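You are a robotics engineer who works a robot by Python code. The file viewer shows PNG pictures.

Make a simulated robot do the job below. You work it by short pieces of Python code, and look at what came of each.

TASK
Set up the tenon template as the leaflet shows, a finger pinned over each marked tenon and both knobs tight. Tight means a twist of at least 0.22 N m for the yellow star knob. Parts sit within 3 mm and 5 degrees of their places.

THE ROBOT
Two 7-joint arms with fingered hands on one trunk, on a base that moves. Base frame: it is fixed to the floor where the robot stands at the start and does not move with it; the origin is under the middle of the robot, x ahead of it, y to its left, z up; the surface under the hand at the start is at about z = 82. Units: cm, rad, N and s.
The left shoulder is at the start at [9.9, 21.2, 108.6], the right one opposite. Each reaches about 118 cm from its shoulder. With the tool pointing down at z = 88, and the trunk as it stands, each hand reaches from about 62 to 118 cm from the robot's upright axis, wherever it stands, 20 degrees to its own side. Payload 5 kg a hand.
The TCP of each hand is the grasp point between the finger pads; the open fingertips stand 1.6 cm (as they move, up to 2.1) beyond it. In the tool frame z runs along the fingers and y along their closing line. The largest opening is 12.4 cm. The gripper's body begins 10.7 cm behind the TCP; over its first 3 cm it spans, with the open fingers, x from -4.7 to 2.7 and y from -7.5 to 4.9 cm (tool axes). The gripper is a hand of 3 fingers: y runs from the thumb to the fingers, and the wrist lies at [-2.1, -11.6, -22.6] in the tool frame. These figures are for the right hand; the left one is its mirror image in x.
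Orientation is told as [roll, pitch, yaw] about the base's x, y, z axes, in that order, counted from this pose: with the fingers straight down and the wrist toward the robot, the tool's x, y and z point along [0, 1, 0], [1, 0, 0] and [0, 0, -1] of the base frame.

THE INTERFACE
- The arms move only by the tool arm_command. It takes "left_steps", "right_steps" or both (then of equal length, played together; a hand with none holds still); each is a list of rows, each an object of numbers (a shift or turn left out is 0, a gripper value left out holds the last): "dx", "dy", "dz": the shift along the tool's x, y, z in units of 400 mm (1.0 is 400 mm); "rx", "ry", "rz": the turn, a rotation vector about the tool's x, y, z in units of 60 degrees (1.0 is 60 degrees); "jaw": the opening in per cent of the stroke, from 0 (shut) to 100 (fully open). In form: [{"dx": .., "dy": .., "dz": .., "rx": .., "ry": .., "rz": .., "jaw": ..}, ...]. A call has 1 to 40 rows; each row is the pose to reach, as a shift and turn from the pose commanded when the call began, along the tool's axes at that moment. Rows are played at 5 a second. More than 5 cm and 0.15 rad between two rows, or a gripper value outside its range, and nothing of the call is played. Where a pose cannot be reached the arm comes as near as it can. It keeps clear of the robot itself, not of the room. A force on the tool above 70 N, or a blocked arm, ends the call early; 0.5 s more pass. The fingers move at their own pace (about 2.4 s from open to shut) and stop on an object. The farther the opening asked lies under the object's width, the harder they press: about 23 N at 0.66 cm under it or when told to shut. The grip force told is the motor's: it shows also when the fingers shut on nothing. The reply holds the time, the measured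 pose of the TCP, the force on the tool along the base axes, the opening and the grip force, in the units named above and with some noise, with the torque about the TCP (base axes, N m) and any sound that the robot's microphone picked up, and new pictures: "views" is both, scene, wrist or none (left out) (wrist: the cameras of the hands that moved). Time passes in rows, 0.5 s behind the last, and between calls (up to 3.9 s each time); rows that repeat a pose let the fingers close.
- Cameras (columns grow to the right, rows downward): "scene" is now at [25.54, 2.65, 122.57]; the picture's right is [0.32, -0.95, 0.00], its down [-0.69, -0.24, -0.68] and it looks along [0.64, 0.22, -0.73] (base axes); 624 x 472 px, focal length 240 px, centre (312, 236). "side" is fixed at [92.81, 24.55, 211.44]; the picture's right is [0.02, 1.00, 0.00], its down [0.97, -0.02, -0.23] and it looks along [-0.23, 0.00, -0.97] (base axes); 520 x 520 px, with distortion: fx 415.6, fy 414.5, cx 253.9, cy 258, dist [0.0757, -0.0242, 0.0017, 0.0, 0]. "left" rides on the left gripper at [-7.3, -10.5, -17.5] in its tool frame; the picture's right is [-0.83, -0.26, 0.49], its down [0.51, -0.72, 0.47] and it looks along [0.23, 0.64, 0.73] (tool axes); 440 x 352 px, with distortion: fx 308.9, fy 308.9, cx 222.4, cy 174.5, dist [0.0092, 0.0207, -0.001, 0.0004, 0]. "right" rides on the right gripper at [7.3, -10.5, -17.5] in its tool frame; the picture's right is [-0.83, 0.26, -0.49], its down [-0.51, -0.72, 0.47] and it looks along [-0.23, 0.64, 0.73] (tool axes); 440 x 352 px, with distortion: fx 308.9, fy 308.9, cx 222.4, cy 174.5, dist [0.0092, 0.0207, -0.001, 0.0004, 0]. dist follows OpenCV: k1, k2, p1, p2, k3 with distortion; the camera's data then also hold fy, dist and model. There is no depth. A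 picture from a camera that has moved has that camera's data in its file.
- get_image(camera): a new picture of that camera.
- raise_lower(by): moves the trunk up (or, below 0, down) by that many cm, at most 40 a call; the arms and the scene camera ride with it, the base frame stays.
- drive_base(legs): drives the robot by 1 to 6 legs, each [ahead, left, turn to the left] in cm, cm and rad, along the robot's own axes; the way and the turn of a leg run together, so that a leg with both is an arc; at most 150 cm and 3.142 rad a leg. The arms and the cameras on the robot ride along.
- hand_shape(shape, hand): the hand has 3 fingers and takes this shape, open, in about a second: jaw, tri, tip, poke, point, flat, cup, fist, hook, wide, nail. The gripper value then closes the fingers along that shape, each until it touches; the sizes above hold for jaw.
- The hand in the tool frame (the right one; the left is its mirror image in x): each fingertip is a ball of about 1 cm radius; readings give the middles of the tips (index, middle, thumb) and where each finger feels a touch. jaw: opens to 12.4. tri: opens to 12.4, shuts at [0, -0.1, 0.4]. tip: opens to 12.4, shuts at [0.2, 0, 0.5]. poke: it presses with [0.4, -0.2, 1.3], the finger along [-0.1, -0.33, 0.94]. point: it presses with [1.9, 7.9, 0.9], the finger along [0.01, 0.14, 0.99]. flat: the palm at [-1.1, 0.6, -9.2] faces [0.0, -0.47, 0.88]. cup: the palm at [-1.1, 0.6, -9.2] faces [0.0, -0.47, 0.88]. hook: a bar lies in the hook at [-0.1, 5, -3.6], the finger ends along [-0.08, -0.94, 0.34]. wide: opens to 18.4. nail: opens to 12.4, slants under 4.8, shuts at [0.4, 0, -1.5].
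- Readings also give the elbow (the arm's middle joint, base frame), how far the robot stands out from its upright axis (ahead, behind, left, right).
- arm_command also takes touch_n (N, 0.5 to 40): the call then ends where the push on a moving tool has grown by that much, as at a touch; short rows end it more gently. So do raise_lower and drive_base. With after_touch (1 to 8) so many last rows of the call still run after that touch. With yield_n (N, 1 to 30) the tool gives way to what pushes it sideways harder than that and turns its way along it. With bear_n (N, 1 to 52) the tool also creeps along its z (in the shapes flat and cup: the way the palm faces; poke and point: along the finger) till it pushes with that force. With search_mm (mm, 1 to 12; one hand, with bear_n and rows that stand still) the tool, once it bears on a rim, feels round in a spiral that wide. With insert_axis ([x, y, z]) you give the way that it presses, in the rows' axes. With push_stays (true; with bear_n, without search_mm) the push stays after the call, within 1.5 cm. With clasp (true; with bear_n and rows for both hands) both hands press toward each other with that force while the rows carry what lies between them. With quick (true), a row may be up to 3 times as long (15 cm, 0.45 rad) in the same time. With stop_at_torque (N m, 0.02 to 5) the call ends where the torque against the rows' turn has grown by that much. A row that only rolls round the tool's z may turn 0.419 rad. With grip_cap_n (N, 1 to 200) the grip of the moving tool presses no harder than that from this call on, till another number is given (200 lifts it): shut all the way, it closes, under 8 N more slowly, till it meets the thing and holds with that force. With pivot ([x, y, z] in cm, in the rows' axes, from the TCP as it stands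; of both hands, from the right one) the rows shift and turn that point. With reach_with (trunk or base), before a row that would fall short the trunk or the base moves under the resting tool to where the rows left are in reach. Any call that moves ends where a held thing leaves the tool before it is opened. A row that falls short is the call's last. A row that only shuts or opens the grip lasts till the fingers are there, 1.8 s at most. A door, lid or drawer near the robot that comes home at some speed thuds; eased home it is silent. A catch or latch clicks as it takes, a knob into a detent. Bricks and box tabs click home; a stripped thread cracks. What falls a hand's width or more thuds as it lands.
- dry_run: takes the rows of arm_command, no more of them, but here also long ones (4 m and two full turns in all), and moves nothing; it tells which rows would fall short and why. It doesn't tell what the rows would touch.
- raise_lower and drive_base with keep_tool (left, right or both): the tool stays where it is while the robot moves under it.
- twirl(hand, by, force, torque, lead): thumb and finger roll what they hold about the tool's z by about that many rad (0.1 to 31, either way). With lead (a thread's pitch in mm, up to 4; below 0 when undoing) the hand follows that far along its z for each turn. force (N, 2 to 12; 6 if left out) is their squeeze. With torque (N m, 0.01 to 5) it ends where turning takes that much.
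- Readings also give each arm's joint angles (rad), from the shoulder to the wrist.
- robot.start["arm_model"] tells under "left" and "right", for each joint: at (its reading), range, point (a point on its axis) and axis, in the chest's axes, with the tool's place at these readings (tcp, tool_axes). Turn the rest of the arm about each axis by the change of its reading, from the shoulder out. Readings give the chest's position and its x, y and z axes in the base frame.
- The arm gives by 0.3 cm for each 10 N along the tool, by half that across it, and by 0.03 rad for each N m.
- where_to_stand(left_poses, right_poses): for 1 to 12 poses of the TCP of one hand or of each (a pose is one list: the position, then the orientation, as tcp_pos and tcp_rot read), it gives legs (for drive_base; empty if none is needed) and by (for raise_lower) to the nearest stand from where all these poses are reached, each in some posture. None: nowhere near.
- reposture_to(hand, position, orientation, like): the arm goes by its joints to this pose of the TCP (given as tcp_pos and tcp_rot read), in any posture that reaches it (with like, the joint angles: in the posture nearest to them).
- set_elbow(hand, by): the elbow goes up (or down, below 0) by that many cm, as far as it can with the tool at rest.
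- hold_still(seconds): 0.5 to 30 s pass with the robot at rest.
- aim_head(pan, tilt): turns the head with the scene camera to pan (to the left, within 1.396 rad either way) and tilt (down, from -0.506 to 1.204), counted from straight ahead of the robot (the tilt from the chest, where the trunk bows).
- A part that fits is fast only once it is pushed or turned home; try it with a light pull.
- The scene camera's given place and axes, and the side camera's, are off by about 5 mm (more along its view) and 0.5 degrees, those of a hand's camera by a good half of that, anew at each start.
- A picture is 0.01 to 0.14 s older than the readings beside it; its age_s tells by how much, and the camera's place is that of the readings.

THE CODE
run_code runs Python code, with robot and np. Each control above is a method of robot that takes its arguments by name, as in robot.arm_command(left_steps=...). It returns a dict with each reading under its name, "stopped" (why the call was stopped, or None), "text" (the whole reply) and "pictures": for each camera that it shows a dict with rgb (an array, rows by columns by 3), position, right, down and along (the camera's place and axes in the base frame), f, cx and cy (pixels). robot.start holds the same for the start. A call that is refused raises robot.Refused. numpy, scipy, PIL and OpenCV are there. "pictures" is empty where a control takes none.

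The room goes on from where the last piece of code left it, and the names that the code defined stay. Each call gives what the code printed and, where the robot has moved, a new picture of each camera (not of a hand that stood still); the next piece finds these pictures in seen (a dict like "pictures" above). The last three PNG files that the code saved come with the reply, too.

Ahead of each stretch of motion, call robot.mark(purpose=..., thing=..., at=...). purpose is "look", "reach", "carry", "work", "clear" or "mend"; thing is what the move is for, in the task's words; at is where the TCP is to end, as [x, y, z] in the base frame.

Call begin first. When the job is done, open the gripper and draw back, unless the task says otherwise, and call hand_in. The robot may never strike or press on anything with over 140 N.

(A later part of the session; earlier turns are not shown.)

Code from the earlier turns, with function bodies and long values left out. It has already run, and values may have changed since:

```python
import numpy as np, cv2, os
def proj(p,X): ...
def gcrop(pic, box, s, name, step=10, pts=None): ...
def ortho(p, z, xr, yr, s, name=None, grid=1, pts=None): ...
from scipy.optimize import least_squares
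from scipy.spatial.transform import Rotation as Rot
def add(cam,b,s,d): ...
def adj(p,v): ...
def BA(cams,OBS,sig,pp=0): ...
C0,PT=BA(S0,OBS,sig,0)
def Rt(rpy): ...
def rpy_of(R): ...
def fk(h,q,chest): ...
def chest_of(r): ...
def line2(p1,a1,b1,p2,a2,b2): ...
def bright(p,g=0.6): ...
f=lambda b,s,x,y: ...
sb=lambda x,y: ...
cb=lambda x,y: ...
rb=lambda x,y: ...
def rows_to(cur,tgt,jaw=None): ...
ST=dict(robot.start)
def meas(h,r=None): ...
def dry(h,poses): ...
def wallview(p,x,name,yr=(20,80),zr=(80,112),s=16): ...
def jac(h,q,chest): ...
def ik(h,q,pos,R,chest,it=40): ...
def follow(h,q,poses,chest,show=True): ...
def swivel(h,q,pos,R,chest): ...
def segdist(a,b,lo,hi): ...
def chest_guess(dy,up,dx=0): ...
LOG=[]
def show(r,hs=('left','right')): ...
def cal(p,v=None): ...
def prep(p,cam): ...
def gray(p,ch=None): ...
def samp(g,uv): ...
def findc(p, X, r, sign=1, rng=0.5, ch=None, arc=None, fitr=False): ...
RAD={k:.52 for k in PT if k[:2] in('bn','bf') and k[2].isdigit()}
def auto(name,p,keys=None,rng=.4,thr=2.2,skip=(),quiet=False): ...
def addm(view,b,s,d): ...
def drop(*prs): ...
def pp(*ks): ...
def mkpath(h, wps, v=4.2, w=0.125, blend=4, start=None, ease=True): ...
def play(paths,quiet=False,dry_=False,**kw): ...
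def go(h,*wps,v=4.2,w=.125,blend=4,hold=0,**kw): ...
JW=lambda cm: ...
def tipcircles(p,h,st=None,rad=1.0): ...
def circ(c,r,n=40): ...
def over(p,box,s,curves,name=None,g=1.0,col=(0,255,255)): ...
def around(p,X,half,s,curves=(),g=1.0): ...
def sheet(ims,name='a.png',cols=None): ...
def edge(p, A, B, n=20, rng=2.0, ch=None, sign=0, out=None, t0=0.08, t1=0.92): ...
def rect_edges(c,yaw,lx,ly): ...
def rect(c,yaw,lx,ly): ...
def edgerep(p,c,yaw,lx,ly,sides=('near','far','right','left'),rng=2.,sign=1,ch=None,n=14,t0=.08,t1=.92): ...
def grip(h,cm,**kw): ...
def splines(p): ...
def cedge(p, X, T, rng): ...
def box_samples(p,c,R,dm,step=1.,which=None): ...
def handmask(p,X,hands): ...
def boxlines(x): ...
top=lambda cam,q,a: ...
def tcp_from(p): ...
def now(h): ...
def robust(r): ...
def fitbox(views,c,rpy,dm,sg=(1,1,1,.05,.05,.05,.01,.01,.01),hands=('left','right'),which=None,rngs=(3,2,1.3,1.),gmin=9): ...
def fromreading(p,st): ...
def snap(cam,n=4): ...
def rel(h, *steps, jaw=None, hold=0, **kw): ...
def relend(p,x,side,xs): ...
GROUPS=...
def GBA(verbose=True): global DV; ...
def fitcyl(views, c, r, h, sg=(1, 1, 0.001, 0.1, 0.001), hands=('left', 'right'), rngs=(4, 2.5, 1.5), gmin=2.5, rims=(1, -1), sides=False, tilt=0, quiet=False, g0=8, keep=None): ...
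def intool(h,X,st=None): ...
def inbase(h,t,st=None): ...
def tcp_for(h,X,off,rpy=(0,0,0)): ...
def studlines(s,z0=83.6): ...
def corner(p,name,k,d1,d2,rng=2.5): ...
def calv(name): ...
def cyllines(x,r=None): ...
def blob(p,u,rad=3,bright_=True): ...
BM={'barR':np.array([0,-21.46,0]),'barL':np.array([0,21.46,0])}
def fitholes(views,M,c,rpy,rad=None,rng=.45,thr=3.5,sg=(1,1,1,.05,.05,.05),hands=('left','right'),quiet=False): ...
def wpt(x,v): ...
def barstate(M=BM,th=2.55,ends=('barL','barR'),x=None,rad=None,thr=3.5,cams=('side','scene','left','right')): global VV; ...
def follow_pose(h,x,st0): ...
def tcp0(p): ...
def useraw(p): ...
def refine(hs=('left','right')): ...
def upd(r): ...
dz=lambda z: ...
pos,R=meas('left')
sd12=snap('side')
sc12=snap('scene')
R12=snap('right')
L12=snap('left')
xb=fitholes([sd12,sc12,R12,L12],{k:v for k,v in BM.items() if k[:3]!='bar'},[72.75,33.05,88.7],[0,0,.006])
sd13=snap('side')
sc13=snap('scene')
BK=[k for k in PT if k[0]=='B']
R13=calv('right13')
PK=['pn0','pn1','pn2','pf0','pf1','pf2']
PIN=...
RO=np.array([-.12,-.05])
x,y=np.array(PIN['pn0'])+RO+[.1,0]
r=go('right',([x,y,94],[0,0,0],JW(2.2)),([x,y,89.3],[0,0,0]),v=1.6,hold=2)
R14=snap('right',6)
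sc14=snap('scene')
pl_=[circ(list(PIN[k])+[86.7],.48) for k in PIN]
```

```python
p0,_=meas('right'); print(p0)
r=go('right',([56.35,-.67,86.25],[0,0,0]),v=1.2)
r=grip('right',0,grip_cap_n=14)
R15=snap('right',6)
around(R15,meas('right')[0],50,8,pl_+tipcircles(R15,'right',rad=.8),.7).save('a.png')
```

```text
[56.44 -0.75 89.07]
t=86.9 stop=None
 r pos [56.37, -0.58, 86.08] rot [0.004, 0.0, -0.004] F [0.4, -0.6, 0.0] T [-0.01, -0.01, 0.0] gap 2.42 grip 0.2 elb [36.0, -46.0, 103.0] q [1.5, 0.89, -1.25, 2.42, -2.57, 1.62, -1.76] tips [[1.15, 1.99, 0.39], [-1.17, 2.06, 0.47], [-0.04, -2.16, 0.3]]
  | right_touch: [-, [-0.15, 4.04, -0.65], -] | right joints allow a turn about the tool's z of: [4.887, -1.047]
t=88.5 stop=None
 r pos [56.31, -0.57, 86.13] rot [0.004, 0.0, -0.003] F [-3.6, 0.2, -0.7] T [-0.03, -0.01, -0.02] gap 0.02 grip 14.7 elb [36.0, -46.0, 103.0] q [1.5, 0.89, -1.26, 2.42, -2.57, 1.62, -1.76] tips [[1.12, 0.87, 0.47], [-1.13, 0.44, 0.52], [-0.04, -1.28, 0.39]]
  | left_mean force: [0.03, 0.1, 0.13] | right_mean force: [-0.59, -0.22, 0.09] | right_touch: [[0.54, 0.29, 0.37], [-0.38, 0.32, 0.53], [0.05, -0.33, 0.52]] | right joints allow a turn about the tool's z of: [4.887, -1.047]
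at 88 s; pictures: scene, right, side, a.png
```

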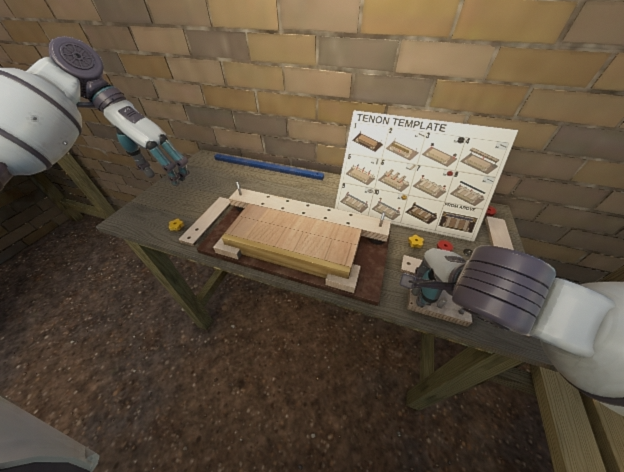

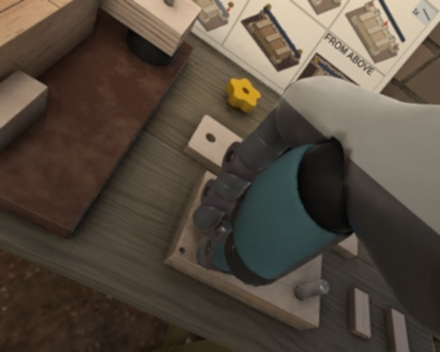

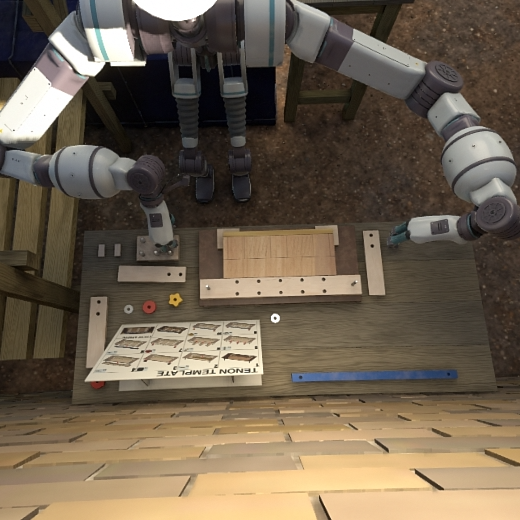

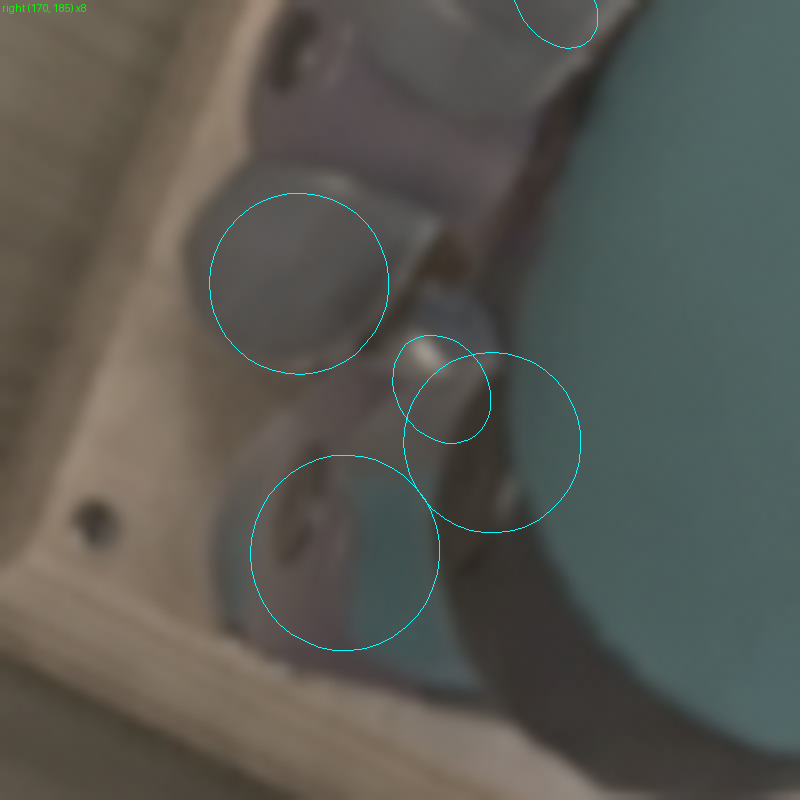

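```python
p0,_=meas('right'); H_=PT['Bf4']
robot.mark(purpose='carry',thing='pin',at=[float(H_[0]),float(H_[1]),90.7])
r=rel('right',(0,0,.4),(0,0,1.0),(0,0,1.8),(0,0,2.8),touch_n=12)
if not r['stopped']:
    wp=[([p0[0],p0[1],96],[0,0,0]),([66,22,98.5],[0,0,0]),([H_[0]-.1,H_[1]-.1,97],[0,0,0]),([H_[0]-.1,H_[1]-.1,94],[0,0,0])]
    print(go('right',*wp,dry_=True)); r=go('right',*wp,hold=1)
    R16=snap('right',6); sc16=snap('scene'); sd16=snap('side')
    auto('right16',R16,keys=BK+['blueL','blueR'],thr=4)
    pos,R=meas('right'); ax=[pos+R@np.array([.08,.13,z]) for z in(-.6,3.4)]
    ls=[circ(PT[k],.5) for k in BK]+[circ(a,.48) for a in ax]
    sheet([around(R16,pos-[0,0,3],60,7,ls,.7),around(sc16,pos-[0,0,2],26,16,ls,.7)])
```

```text
t=90.1 stop=None
 r pos [56.31, -0.6, 88.9] rot [0.004, 0.0, -0.003] F [-0.3, -0.1, 0.8] T [0.03, -0.01, -0.03] gap 0.02 grip 13.3 elb [37.0, -46.0, 104.0] q [1.54, 0.88, -1.22, 2.44, -2.51, 1.66, -1.77] tips [[1.15, 0.53, 0.43], [-1.19, 0.17, 0.31], [0.07, -0.41, 0.27]]
  | right joints allow a turn about the tool's z of: [4.887, -1.047]
every row is in reach
t=94.0 stop=None
 r pos [74.39, 46.01, 93.98] rot [-0.005, -0.002, -0.006] F [0.2, 0.4, -0.1] T [-0.03, 0.01, 0.01] gap 0.02 grip 14.1 elb [54.0, 0.0, 117.0] q [2.01, -0.16, -1.55, 1.3, -2.3, 1.52, -1.66] tips [[1.15, 0.53, 0.43], [-1.23, 0.22, 0.29], [0.13, -0.29, 0.2]]
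  | right joints allow a turn about the tool's z of: [0.698, -1.047]
right16 Bf1(0.12,0.05|7.7) Bf2(0.15,0.08|7.5) Bn3(0.17,0.11|7.4) Bf3(0.21,0.13|7.1) Bn4(0.18,0.16|6.7) Bf4(0.18,0.20|5.3)
at 94 s; pictures: scene, right, side, a.png
```

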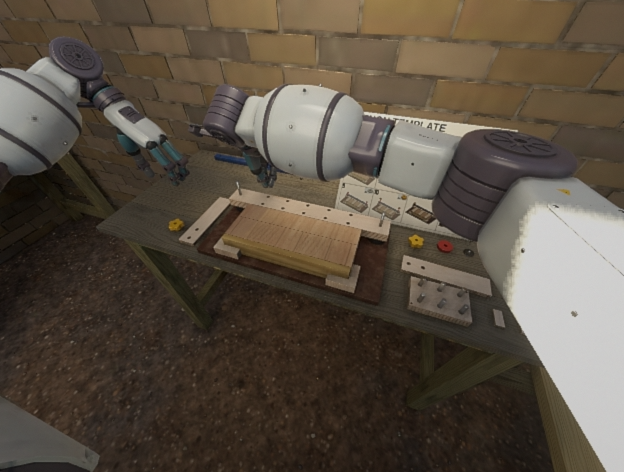

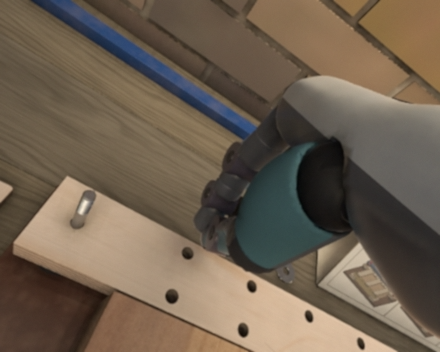

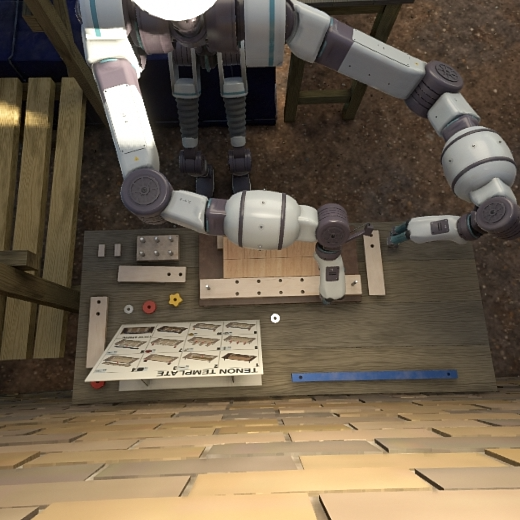

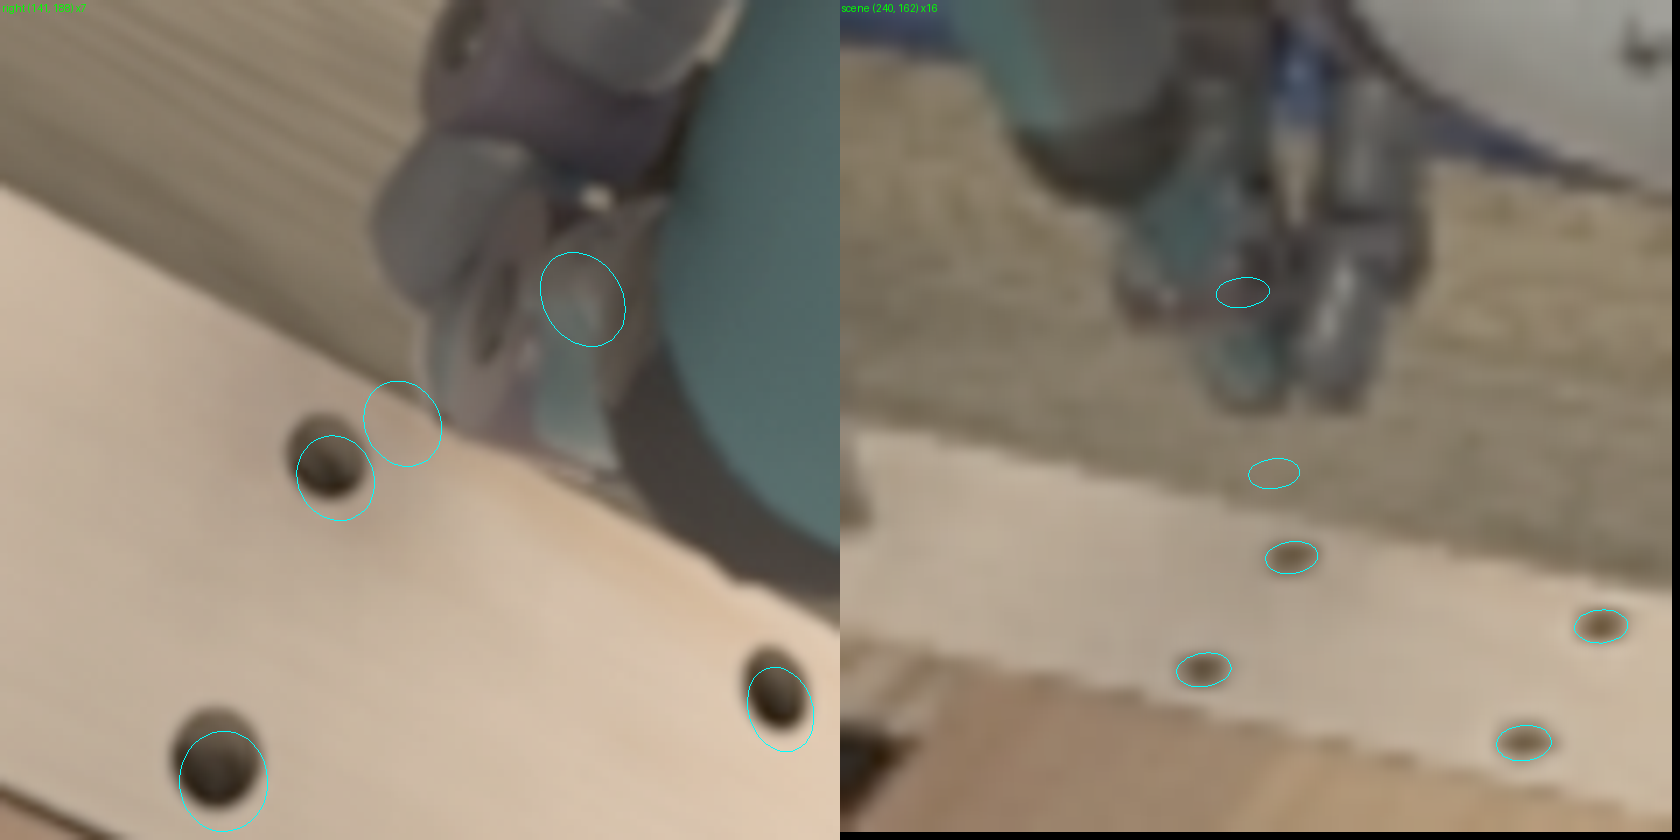

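```python
robot.mark(purpose='mend',thing='pin',at=[56.3,-0.8,86.1])
sheet([around(sc16,[58.5,-5,85],36,8,pl_,.7),around(sd16,[58.5,-5,85],26,11,pl_,.7)],'b.png')
r=upd(robot.hand_shape(shape='tip',hand='right')); show(r,('right',))
wp=[([73,42,97.5],[0,0,0],JW(2.2)),([60,6,97],[0,0,0]),([56.3,-.8,93],[0,0,0]),([56.3,-.8,89.3],[0,0,0])]
r=go('right',*wp,hold=1)
R14=snap('right',6); sc14=snap('scene')
auto('right14b',R14,keys=['fA1','fA2','knobR','Bn0','Bf0'],thr=4)
sheet([around(R14,meas('right')[0]-[0,0,1],70,6,pl_+tipcircles(R14,'right',rad=.8),.7),around(sc14,meas('right')[0],26,16,pl_+tipcircles(sc14,'right',rad=.8),.7)])
```

```text
t=94.9 stop=None
 r pos [74.41, 45.98, 93.98] rot [-0.005, -0.002, -0.008] F [0.0, -0.5, -0.5] T [0.02, 0.02, 0.01] gap 11.56 grip 0.1 elb [54.0, 0.0, 117.0] q [2.01, -0.16, -1.55, 1.3, -2.3, 1.52, -1.66] tips [[0.31, 6.71, 0.48], [-1.27, -0.53, -5.63], [0.03, -6.69, 0.41]]
t=98.7 stop=None
 r pos [56.53, -1.07, 89.48] rot [0.0, 0.006, 0.005] F [-0.2, -0.2, -1.0] T [0.0, 0.01, 0.01] gap 2.13 grip 0.1 elb [38.0, -47.0, 114.0] q [1.88, 0.94, -1.58, 2.43, -2.42, 1.51, -1.62] tips [[0.24, 2.1, 0.55], [-1.24, -0.41, -5.63], [-0.03, -2.18, 0.36]]
  | right joints allow a turn about the tool's z of: [4.887, -1.047]
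right14b fA1(0.15,0.14|5.8) fA2(0.14,0.11|5.6) knobR(0.19,0.15|4.8)
at 99 s; pictures: scene, right, side, b.png, a.png
```

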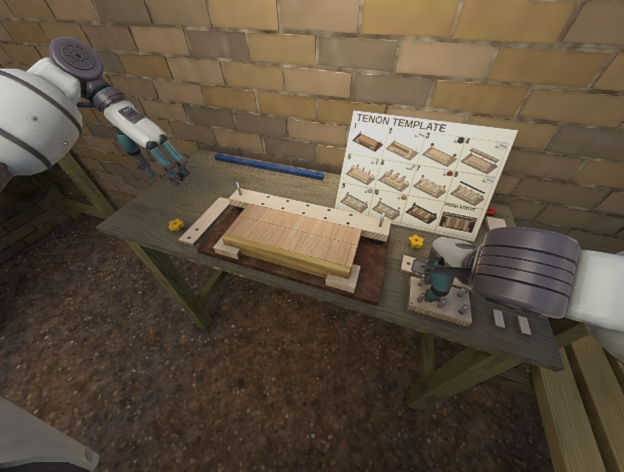

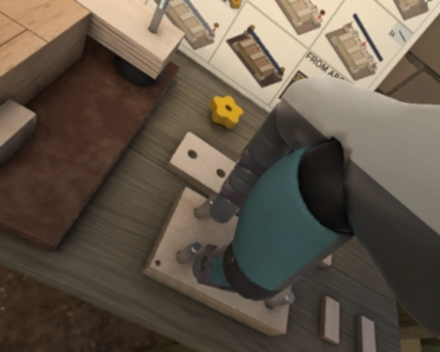

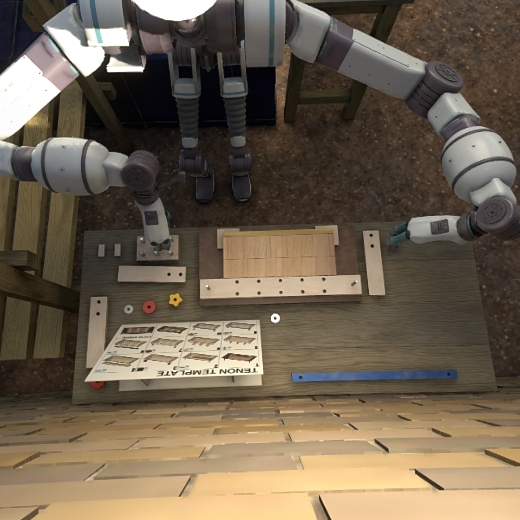

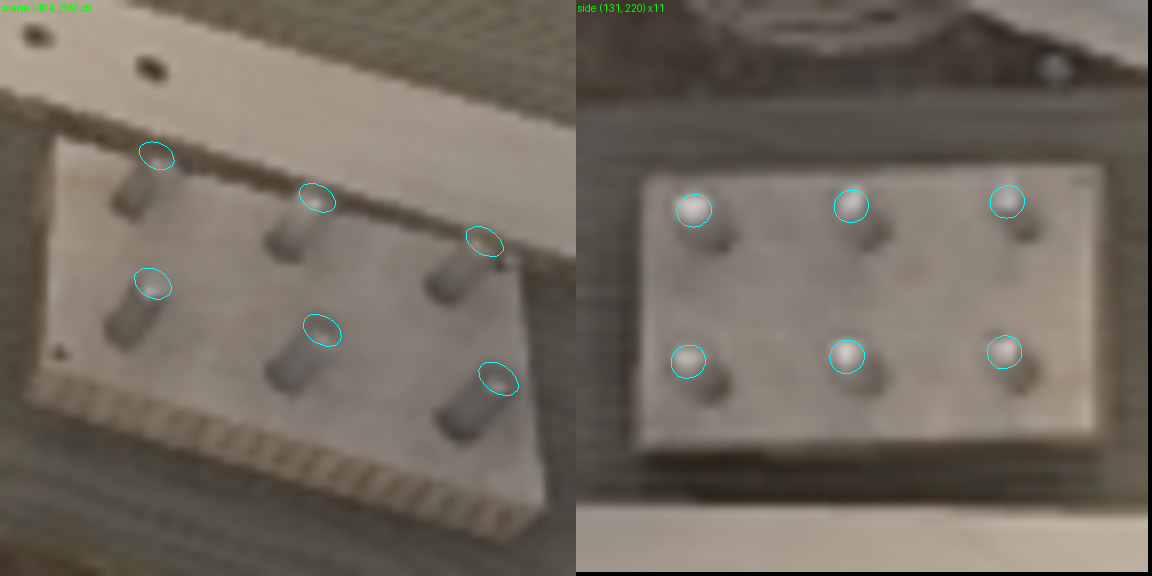

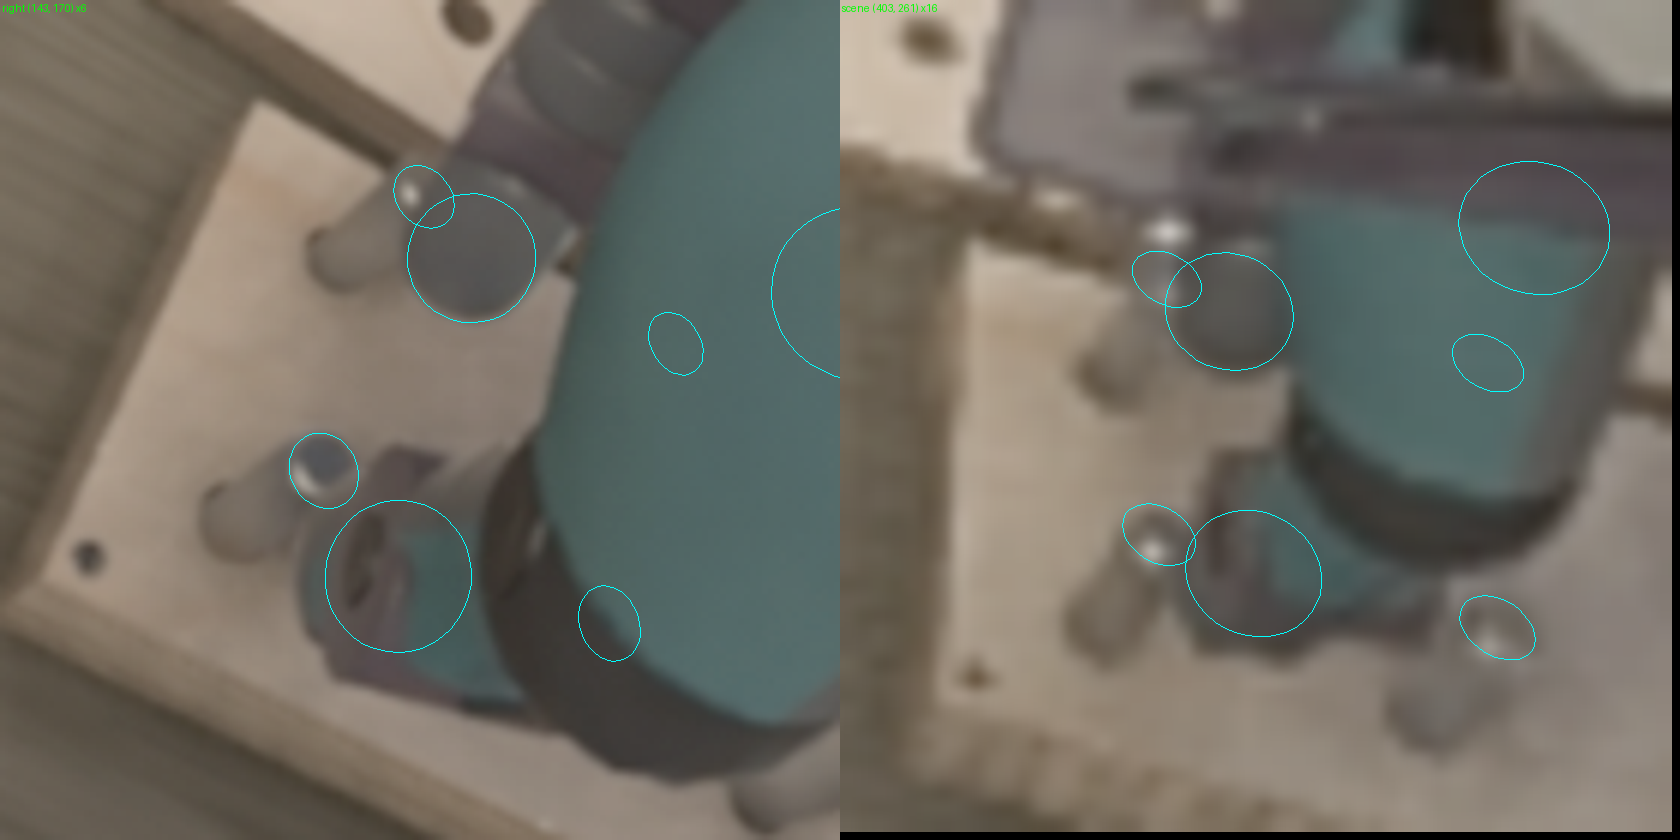

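```python
YP=.55
def touches(h,r=None):
    import re,ast
    m=re.search(h+r'_touch: (.*)',(r or LOG[-1])['text'])
    return [None if t is None else np.array(t) for t in ast.literal_eval(re.sub(r'-(?=\s*[,\]])','None',m.group(1)))] if m else [None]*3
t=tcp_for('right',[56.38,-.62,86.15],[.1,0,0],[0,0,YP])
r=go('right',([t[0],t[1],88.8],[0,0,YP]),(t,[0,0,YP]),v=1.2,blend=.3)
r=grip('right',0,grip_cap_n=20)
R15=snap('right',6); auto('right15',R15,keys=['fA1','fA2','knobR','Bn0','Bf0','redA'],thr=4,rng=.6)
around(R15,meas('right')[0],50,8,pl_+tipcircles(R15,'right',rad=.8),.7).save('a.png')
```

```text
t=100.7 stop=None
 r pos [56.49, -0.75, 85.84] rot [-0.007, -0.003, 0.549] F [-0.3, 0.1, 1.8] T [0.06, -0.04, -0.01] gap 2.14 grip 0.1 elb [34.0, -51.0, 114.0] q [1.87, 1.05, -1.64, 2.37, -2.37, 1.04, -2.18] tips [[0.24, 2.1, 0.55], [-1.24, -0.41, -5.63], [-0.03, -2.18, 0.36]]
  | right_touch: [[0.6, 2.31, 1.68], -, -] | right joints allow a turn about the tool's z of: [5.585, -0.524]
t=102.2 stop=None
 r pos [56.52, -0.78, 85.82] rot [-0.007, -0.005, 0.549] F [0.4, -0.7, 1.8] T [0.02, -0.03, -0.04] gap 0.41 grip 19.9 elb [34.0, -51.0, 114.0] q [1.87, 1.05, -1.64, 2.37, -2.37, 1.04, -2.18] tips [[0.51, 0.98, 0.5], [-1.26, -0.5, -6.28], [-0.24, -1.21, 0.33]]
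  | left_mean force: [0.26, 0.07, 0.17] | right_mean force: [0.44, 0.18, 2.19] | right_touch: [[0.41, 0.47, 0.58], -, [-0.05, -0.54, 0.3]] | right joints allow a turn about the tool's z of: [5.585, -0.524]
right15
at 102 s; pictures: scene, right, side, a.png
```

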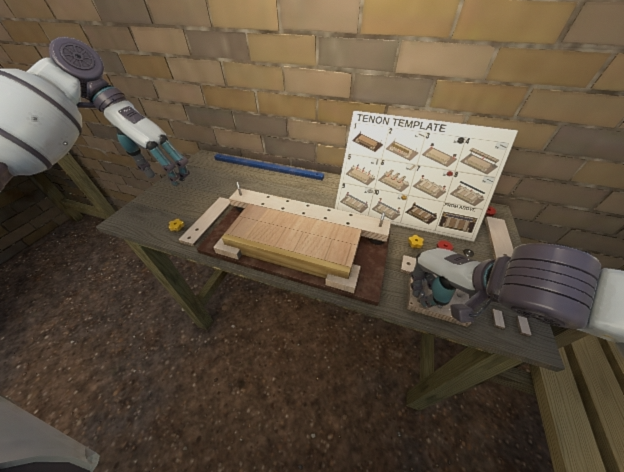

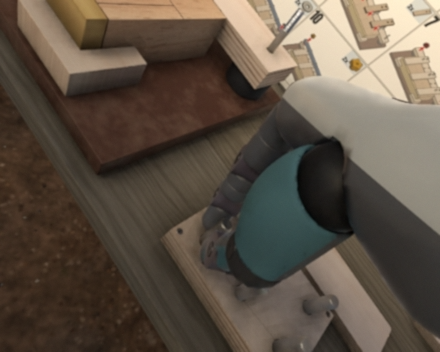

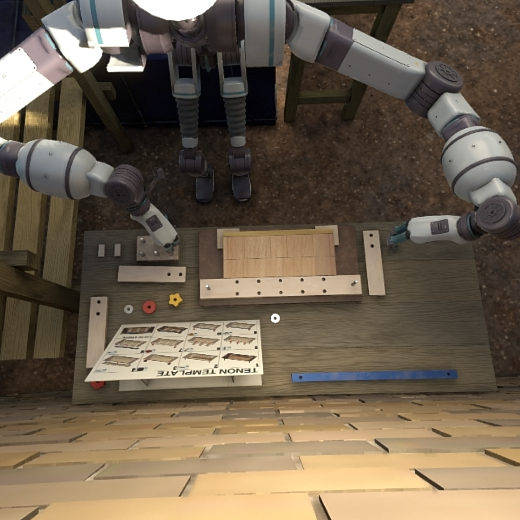

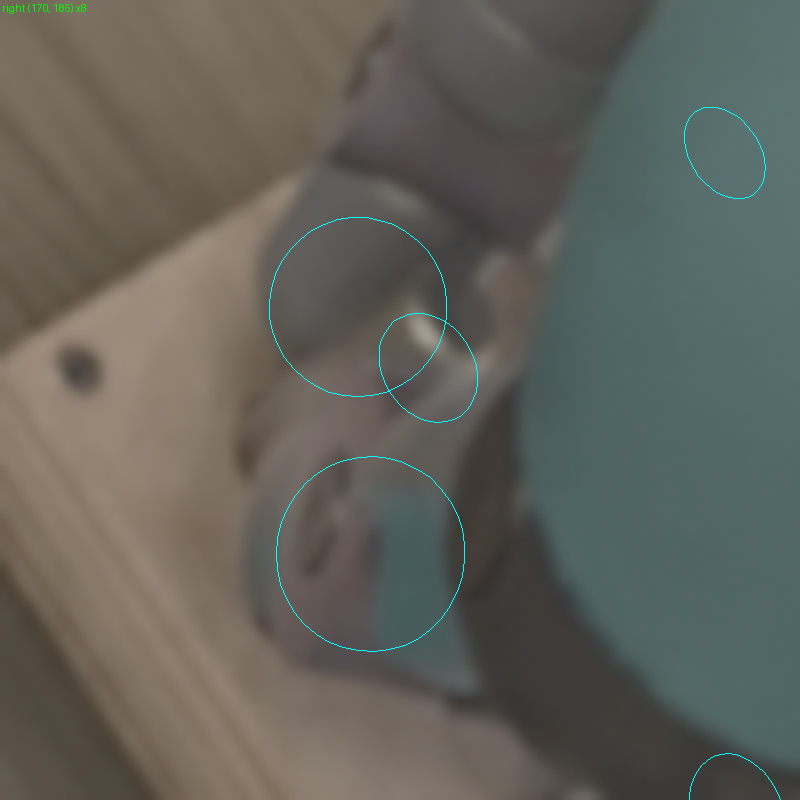

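```python
CMD={h:meas(h) for h in('left','right')}
def mixR(A,B,k): return Rot.from_rotvec(k*Rot.from_matrix(B@A.T).as_rotvec()).as_matrix()@A
def play(paths,quiet=False,dry_=False,base=None,**kw):
    n=max(len(p) for p in paths.values()); paths={h:p+[p[-1]]*(n-len(p)) for h,p in paths.items()}
    for i in range(0,n,40):
        a={h+'_steps':[rows_to(CMD[h],(q[0],q[1]),q[2]) for q in p[i:i+40]] for h,p in paths.items()}
        if dry_: return robot.dry_run(**a)['text'].split('\n')[0]
        r=upd(robot.arm_command(**a,**kw))
        for h,p in paths.items():
            q=p[i:i+40][-1]; m=meas(h); F=np.linalg.norm(r[h+'_contact_force'])
            if r['stopped'] or 'bear_n' in kw or 'yield_n' in kw or np.linalg.norm(q[0]-m[0])>.7 and F<8: CMD[h]=(m[0]-np.array(r[h+'_contact_force'])*[.015,.015,.03]*(F>2.5),m[1])
            else: k=.25 if F<6 else 0; CMD[h]=(q[0]+k*(m[0]-q[0]),mixR(q[1],m[1],k))
        if r['stopped']: break
    if not quiet: show(r,tuple(paths))
    return r
_mk=mkpath
def mkpath(h,wps,v=4.2,w=.125,blend=4,start=None,ease=True): return _mk(h,wps,v,w,blend,start or CMD[h],ease)
def rel(h,*steps,jaw=None,hold=0,**kw):
    pos,R=CMD[h]; P_=[]
    for s in steps:
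        s=np.r_[s,np.zeros(6-len(s))]; P_.append((pos+s[:3],Rot.from_rotvec(s[3:]).as_matrix()@R,jaw))
    return play({h:P_+[P_[-1]]*hold},**kw)
def show(r,hs=('left','right')):
    s='t=%s'%r.get('clock')+(' STOP: '+r['stopped'][:70] if r.get('stopped') else '')
    for h in hs:
        s+='\n %s pos %s rot %s F %s T %s gap %s/%s elb %s tips %s'%(h[0],np.round(ST[h+'_tcp_pos'],2).tolist(),np.round(ST[h+'_tcp_rot'],3).tolist(),r[h+'_contact_force'],r[h+'_ft_torque'],r[h+'_finger_gap'],r[h+'_grip_force'],np.round(r[h+'_elbow']).astype(int).tolist(),str(r[h+'_fingertips']).replace(' ',''))
    known=('clock','stopped in row','left_tcp','right_tcp','left_contact_force','right_contact_force','left_ft','right_ft','left_finger_gap','right_finger_gap','left_grip_force','right_grip_force','left_shape','right_shape','left_fingertips','right_fingertips','left_joint','right_joint','left joints','right joints','left_elbow','right_elbow','trunk travel','robot x','stands out','chest ','head pan')+tuple(h+'_' for h in('left','right') if h not in hs)
    ex=[l for l in r['text'].split('\n') if not l.startswith(known)]
    print(s+('\n  | '+' | '.join(ex) if ex else ''))
def held(h): return sum(t is not None for t in touches(h))>=2
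PZ0=ST['right_tcp_pos'][2]
p0,_=CMD['right']; H_=PT['Bf4']
robot.mark(purpose='carry',thing='pin',at=[float(H_[0]),float(H_[1]),90.7])
r=rel('right',(0,0,.4),(0,0,1.0),(0,0,1.8),(0,0,2.8),touch_n=15)
if not r['stopped'] and held('right'):
    t=tcp_for('right',[H_[0],H_[1],94],[.18,0,0],[0,0,YP])
    wp=[([p0[0],p0[1],96],[0,0,YP]),([66,22,98.5],[0,0,YP]),([t[0],t[1],97],[0,0,YP]),(t,[0,0,YP])]
    print(go('right',*wp,dry_=True)); r=go('right',*wp,hold=1)
    R16=snap('right',6); sc16=snap('scene'); sd16=snap('side')
    auto('right16b',R16,keys=BK+['blueL','blueR'],thr=4,rng=.6)
    pos,R=meas('right'); ax=[pos+R@np.array([.18,-.04,z]) for z in(-.86,3.2)]
    ls=[circ(PT[k],.5) for k in BK]+[circ(a,.48) for a in ax]
    sheet([around(R16,pos-[0,0,3],60,7,ls,.7),around(sc16,pos-[0,0,2],26,16,ls,.7)])
```

```text
t=103.7
 r pos [56.39, -0.8, 88.61] rot [-0.006, -0.003, 0.55] F [0.8, -0.7, 0.0] T [0.0, -0.05, 0.0] gap 0.33/20.0 elb [34, -51, 115] tips [[0.65,1.01,0.54],[-1.26,-0.29,-7.17],[-0.16,-1.15,0.32]]
  | right_touch: [[0.43, 0.42, 0.5], -, [0.17, -0.45, 0.4]]
every row is in reach
t=107.4
 r pos [74.57, 45.88, 94.06] rot [0.005, 0.003, 0.55] F [0.6, -0.5, 0.0] T [0.01, 0.0, 0.01] gap 0.34/20.0 elb [56, -5, 118] tips [[0.57,1.12,0.51],[-1.26,-0.29,-7.17],[0.3,-1.25,0.38]]
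  | right_touch: [[0.51, 0.38, 0.55], -, [0.4, -0.49, 0.38]]
right16b Bf3(0.13,0.09|7.1) Bn4(0.11,0.11|6.3) Bf4(0.09,0.16|4.8)
at 107 s; pictures: scene, right, side, a.png
```

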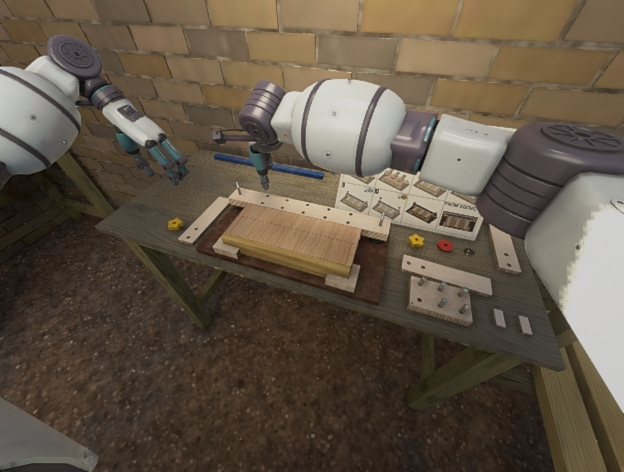

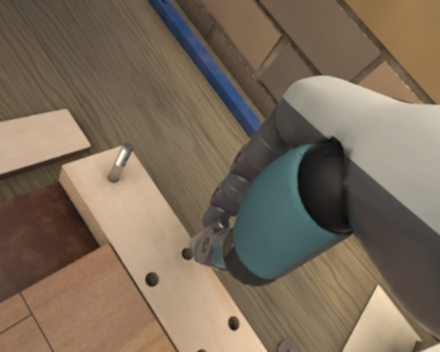

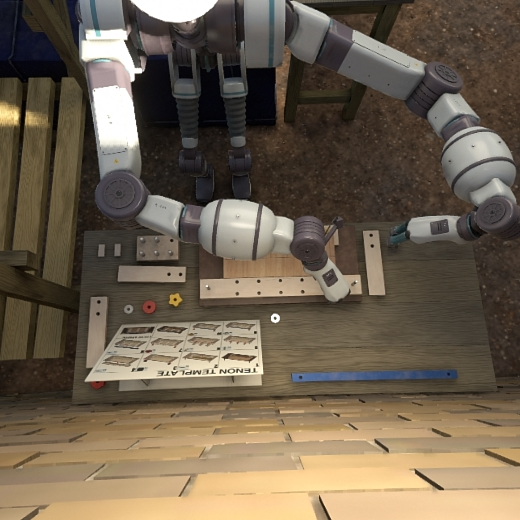

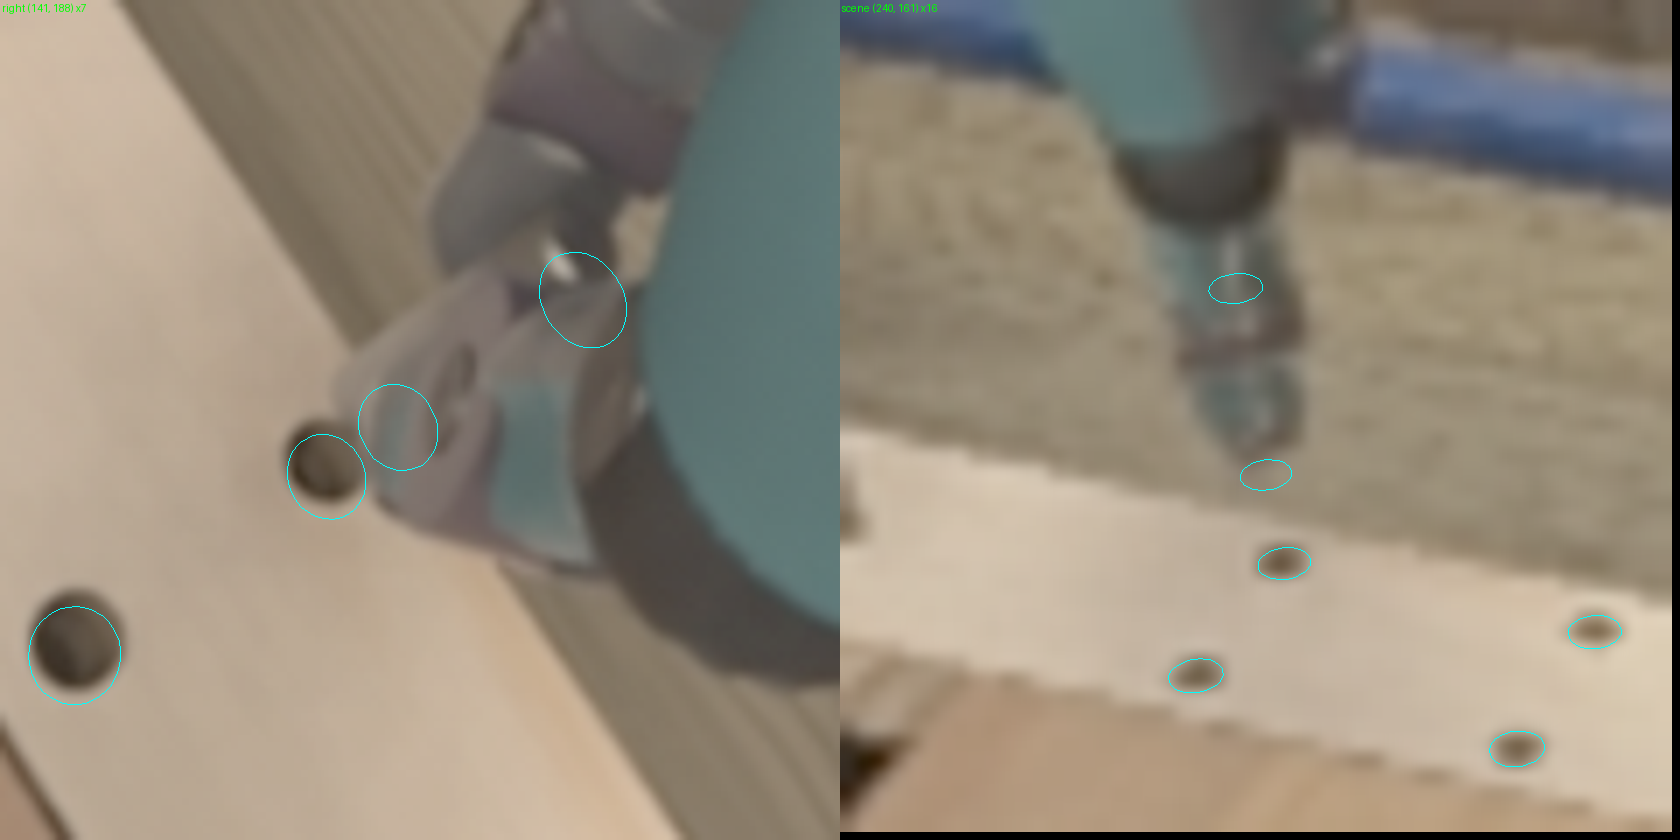

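```python
corner(R15,'right15','LRnr',[1,0,0],[0,1,0],rng=5); corner(R15,'right15','LRfr',[-1,0,0],[0,.5,0],rng=5); corner(R15,'right15','basenr',[1,0,0],[0,1,0],rng=5); corner(R15,'right15','wpfr',[-1,0,0],[0,1,0],rng=5)
corner(R16,'right16b','wpfl',[-1,0,0],[0,-1,0],rng=5)
GBA(); print({k:DV[k][:3].round(2).tolist() for k in DV if k.startswith('right')})
R16c=calv('right16b'); sc16=cal(sc16)
def contrast(p,u,half,s,curves=()):
    u=np.round(u).astype(int); q=dict(p); a=p['f32'][u[1]-half:u[1]+half,u[0]-half:u[0]+half]; lo,hi=np.percentile(a,[1,99]); q['rgb']=np.clip((p['f32']-lo)/(hi-lo)*255,0,255).astype(np.uint8)
    return over(q,(u[0]-half,u[1]-half,u[0]+half,u[1]+half),s,curves)
pos,R=meas('right'); ax=[pos+R@np.array([.45,-.05,z]) for z in(-.86,3.1)]
ls=[circ(PT[k],.5) for k in BK]+[circ(a,.48) for a in ax]
sheet([contrast(R16c,[208,238],32,13,ls),contrast(sc16,proj(sc16,ax[1])[0],12,34,ls)])
```

```text
right15 LRnr [-0.12 -4.13]
right15 LRfr [-0.09 -2.08]
right15 basenr [-1.29 -2.72]
right15 wpfr [-3.57 -1.69]
right16b wpfl [ 1.38 -3.53]
scene [-0.63  0.24  0.84] [-0.4   0.07  0.1 ] +- [0.12 0.13 0.09]
side [ 0.14  0.26 -0.43] [-0.12 -0.08 -0.32] +- [0.2  0.28 0.13]
left [-0.09  0.02  0.16] [-0.    0.26 -0.35] +- [0.1  0.1  0.09]
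right [ 0.27  0.52 -0.26] [-0.39 -0.2  -0.09] +- [0.1  0.1  0.09]
cost 78 n 1070 bad [('right15', 'wpfr', 6.9), ('right16b', 'wpfl', 4.0)] abs sd [0.12 0.12 0.13]
{'right0': [0.06, -0.0, -0.0], 'right1': [-0.04, -0.02, -0.01], 'right13': [-0.01, -0.01, 0.02], 'right14': [-0.04, 0.04, 0.01], 'right14b': [0.03, 0.07, 0.03], 'right15': [0.02, 0.03, -0.0], 'right16': [0.04, 0.08, 0.02], 'right16b': [-0.01, -0.01, 0.0], 'right5': [-0.03, -0.05, -0.0], 'right6': [-0.02, -0.05, -0.04], 'right8': [-0.03, -0.06, -0.06], 'right9': [0.04, 0.02, 0.01]}
at 107 s; pictures: a.png
```

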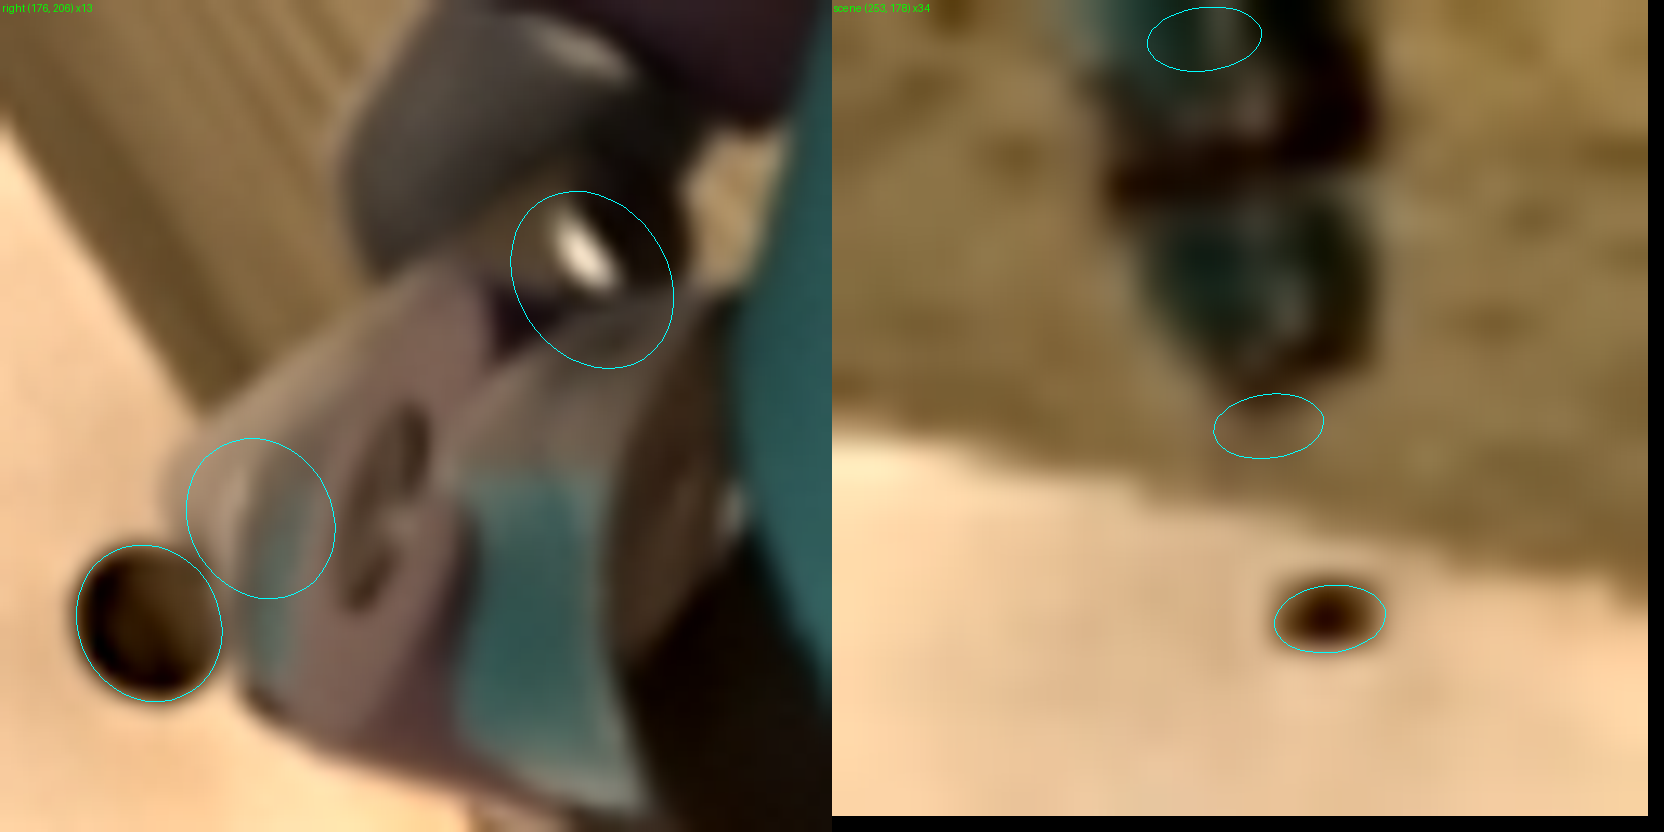

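```python
drop(('right15','wpfr'))
def pinfit(p,b0,top,r=.5,ch=.1,show_=True):
    # b0, top: pin's lower and upper end in the tool frame; fits x, y of the lower end from the hand picture
    h=p['cam']; pos,R=meas(h,p['st']); cam=R.T@(p['position']-pos); b=np.array(b0,float); top=np.array(top,float)
    def model(b):
        d=cam-b; a0=np.arctan2(d[1],d[0]); e=lambda a:np.c_[np.cos(a),np.sin(a),0*a]
        sgn=1 if h=='right' else -1; a1=a0+sgn*np.pi/2; t=np.linspace(.04,.33,10)
        X1=b+np.outer(t,top-b)+r*e(np.array([a1])); T1=np.tile([0,0,1.],(10,1))
        a=a0+sgn*np.linspace(.0,1.35,10); X2=b+(r-.02)*e(a)-[0,0,ch*.6]; T2=np.c_[-np.sin(a),np.cos(a),0*a]
        return pos+np.r_[X1,X2]@R.T,np.r_[T1,T2]@R.T
    for rng in(3,2,1.3):
        X,T=model(b); u,nr,g=cedge(p,X,T,rng); ok=g>2.5; w=np.minimum(1,g/8)
        fn=lambda v:((proj(p,model(np.r_[v,b[2]])[0])-u)*nr).sum(1)[ok]*w[ok]/.4
        s=least_squares(lambda v:np.r_[robust(fn(v))*.6,(v-np.array(b0[:2]))/.25],b[:2]); b[:2]=s.x
    print('pin end',b,'n',ok.sum(),'res %.2f'%np.median(abs(fn(b[:2]))*.4))
    return b,[model(b)[0][:10],model(b)[0][10:]]
def holeseen(p,k,rng=.5):
    c,uv,s,_=findc(p,PT[k],.5,rng=rng); return c,s
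b,cv=pinfit(cal(R16),[.52,0,3.3],[.5,0,-.86]); R16=cal(R16)
hc,s=holeseen(R16,'Bf4'); hn,s2=holeseen(R16,'Bn4'); print(hc,s,hn,s2,PT['Bf4'],PT['Bn4'])
d=PT['Bf4']+((hc-PT['Bf4'])+(hn-PT['Bn4']))/2-inbase('right',b); print(d)
r=rel('right',[d[0]*.6,d[1]*.6,-.7],[d[0],d[1],-1.3],[d[0],d[1],d[2]+.45],hold=1)
R17=snap('right',6); sc17=snap('scene')
b,cv=pinfit(R17,b,[.5,0,-.86]); hn,s2=holeseen(R17,'Bn4'); h3,s3=holeseen(R17,'Bf3'); e=((hn-PT['Bn4'])+(h3-PT['Bf3']))/2
d=PT['Bf4']+e-inbase('right',b); print('view err',hn-PT['Bn4'],h3-PT['Bf3'],'to go',d)
sheet([contrast(R17,[204,242],28,13,cv+[circ(PT['Bf4']+e,.5)]),contrast(sc17,proj(sc17,PT['Bf4'])[0]-[0,3],11,33,[circ(inbase('right',b),.48)])])
```

```text
pin end [0.57 0.01 3.3 ] n 19 res 0.07
[74.55 46.11 88.69] 4.816206046155889 [70.95 46.09 88.71] 6.311700887350186 [74.55 46.13 88.69] [70.94 46.11 88.71]
[ 0.29 -0.27 -2.08]
t=108.5
 r pos [75.22, 45.61, 92.32] rot [0.003, 0.003, 0.55] F [-0.2, -0.2, -1.2] T [-0.01, 0.02, 0.03] gap 0.34/20.4 elb [56, -6, 116] tips [[0.57,1.12,0.51],[-1.26,-0.29,-7.17],[0.3,-1.25,0.38]]
  | right_touch: [[0.54, 0.4, 0.49], -, [0.39, -0.51, 0.4]]
pin end [ 0.59 -0.02  3.3 ] n 16 res 0.16
view err [0.1  0.02 0.  ] [0.09 0.04 0.  ] to go [-0.24  0.05 -0.33]
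at 108 s; pictures: scene, right, side, a.png
```

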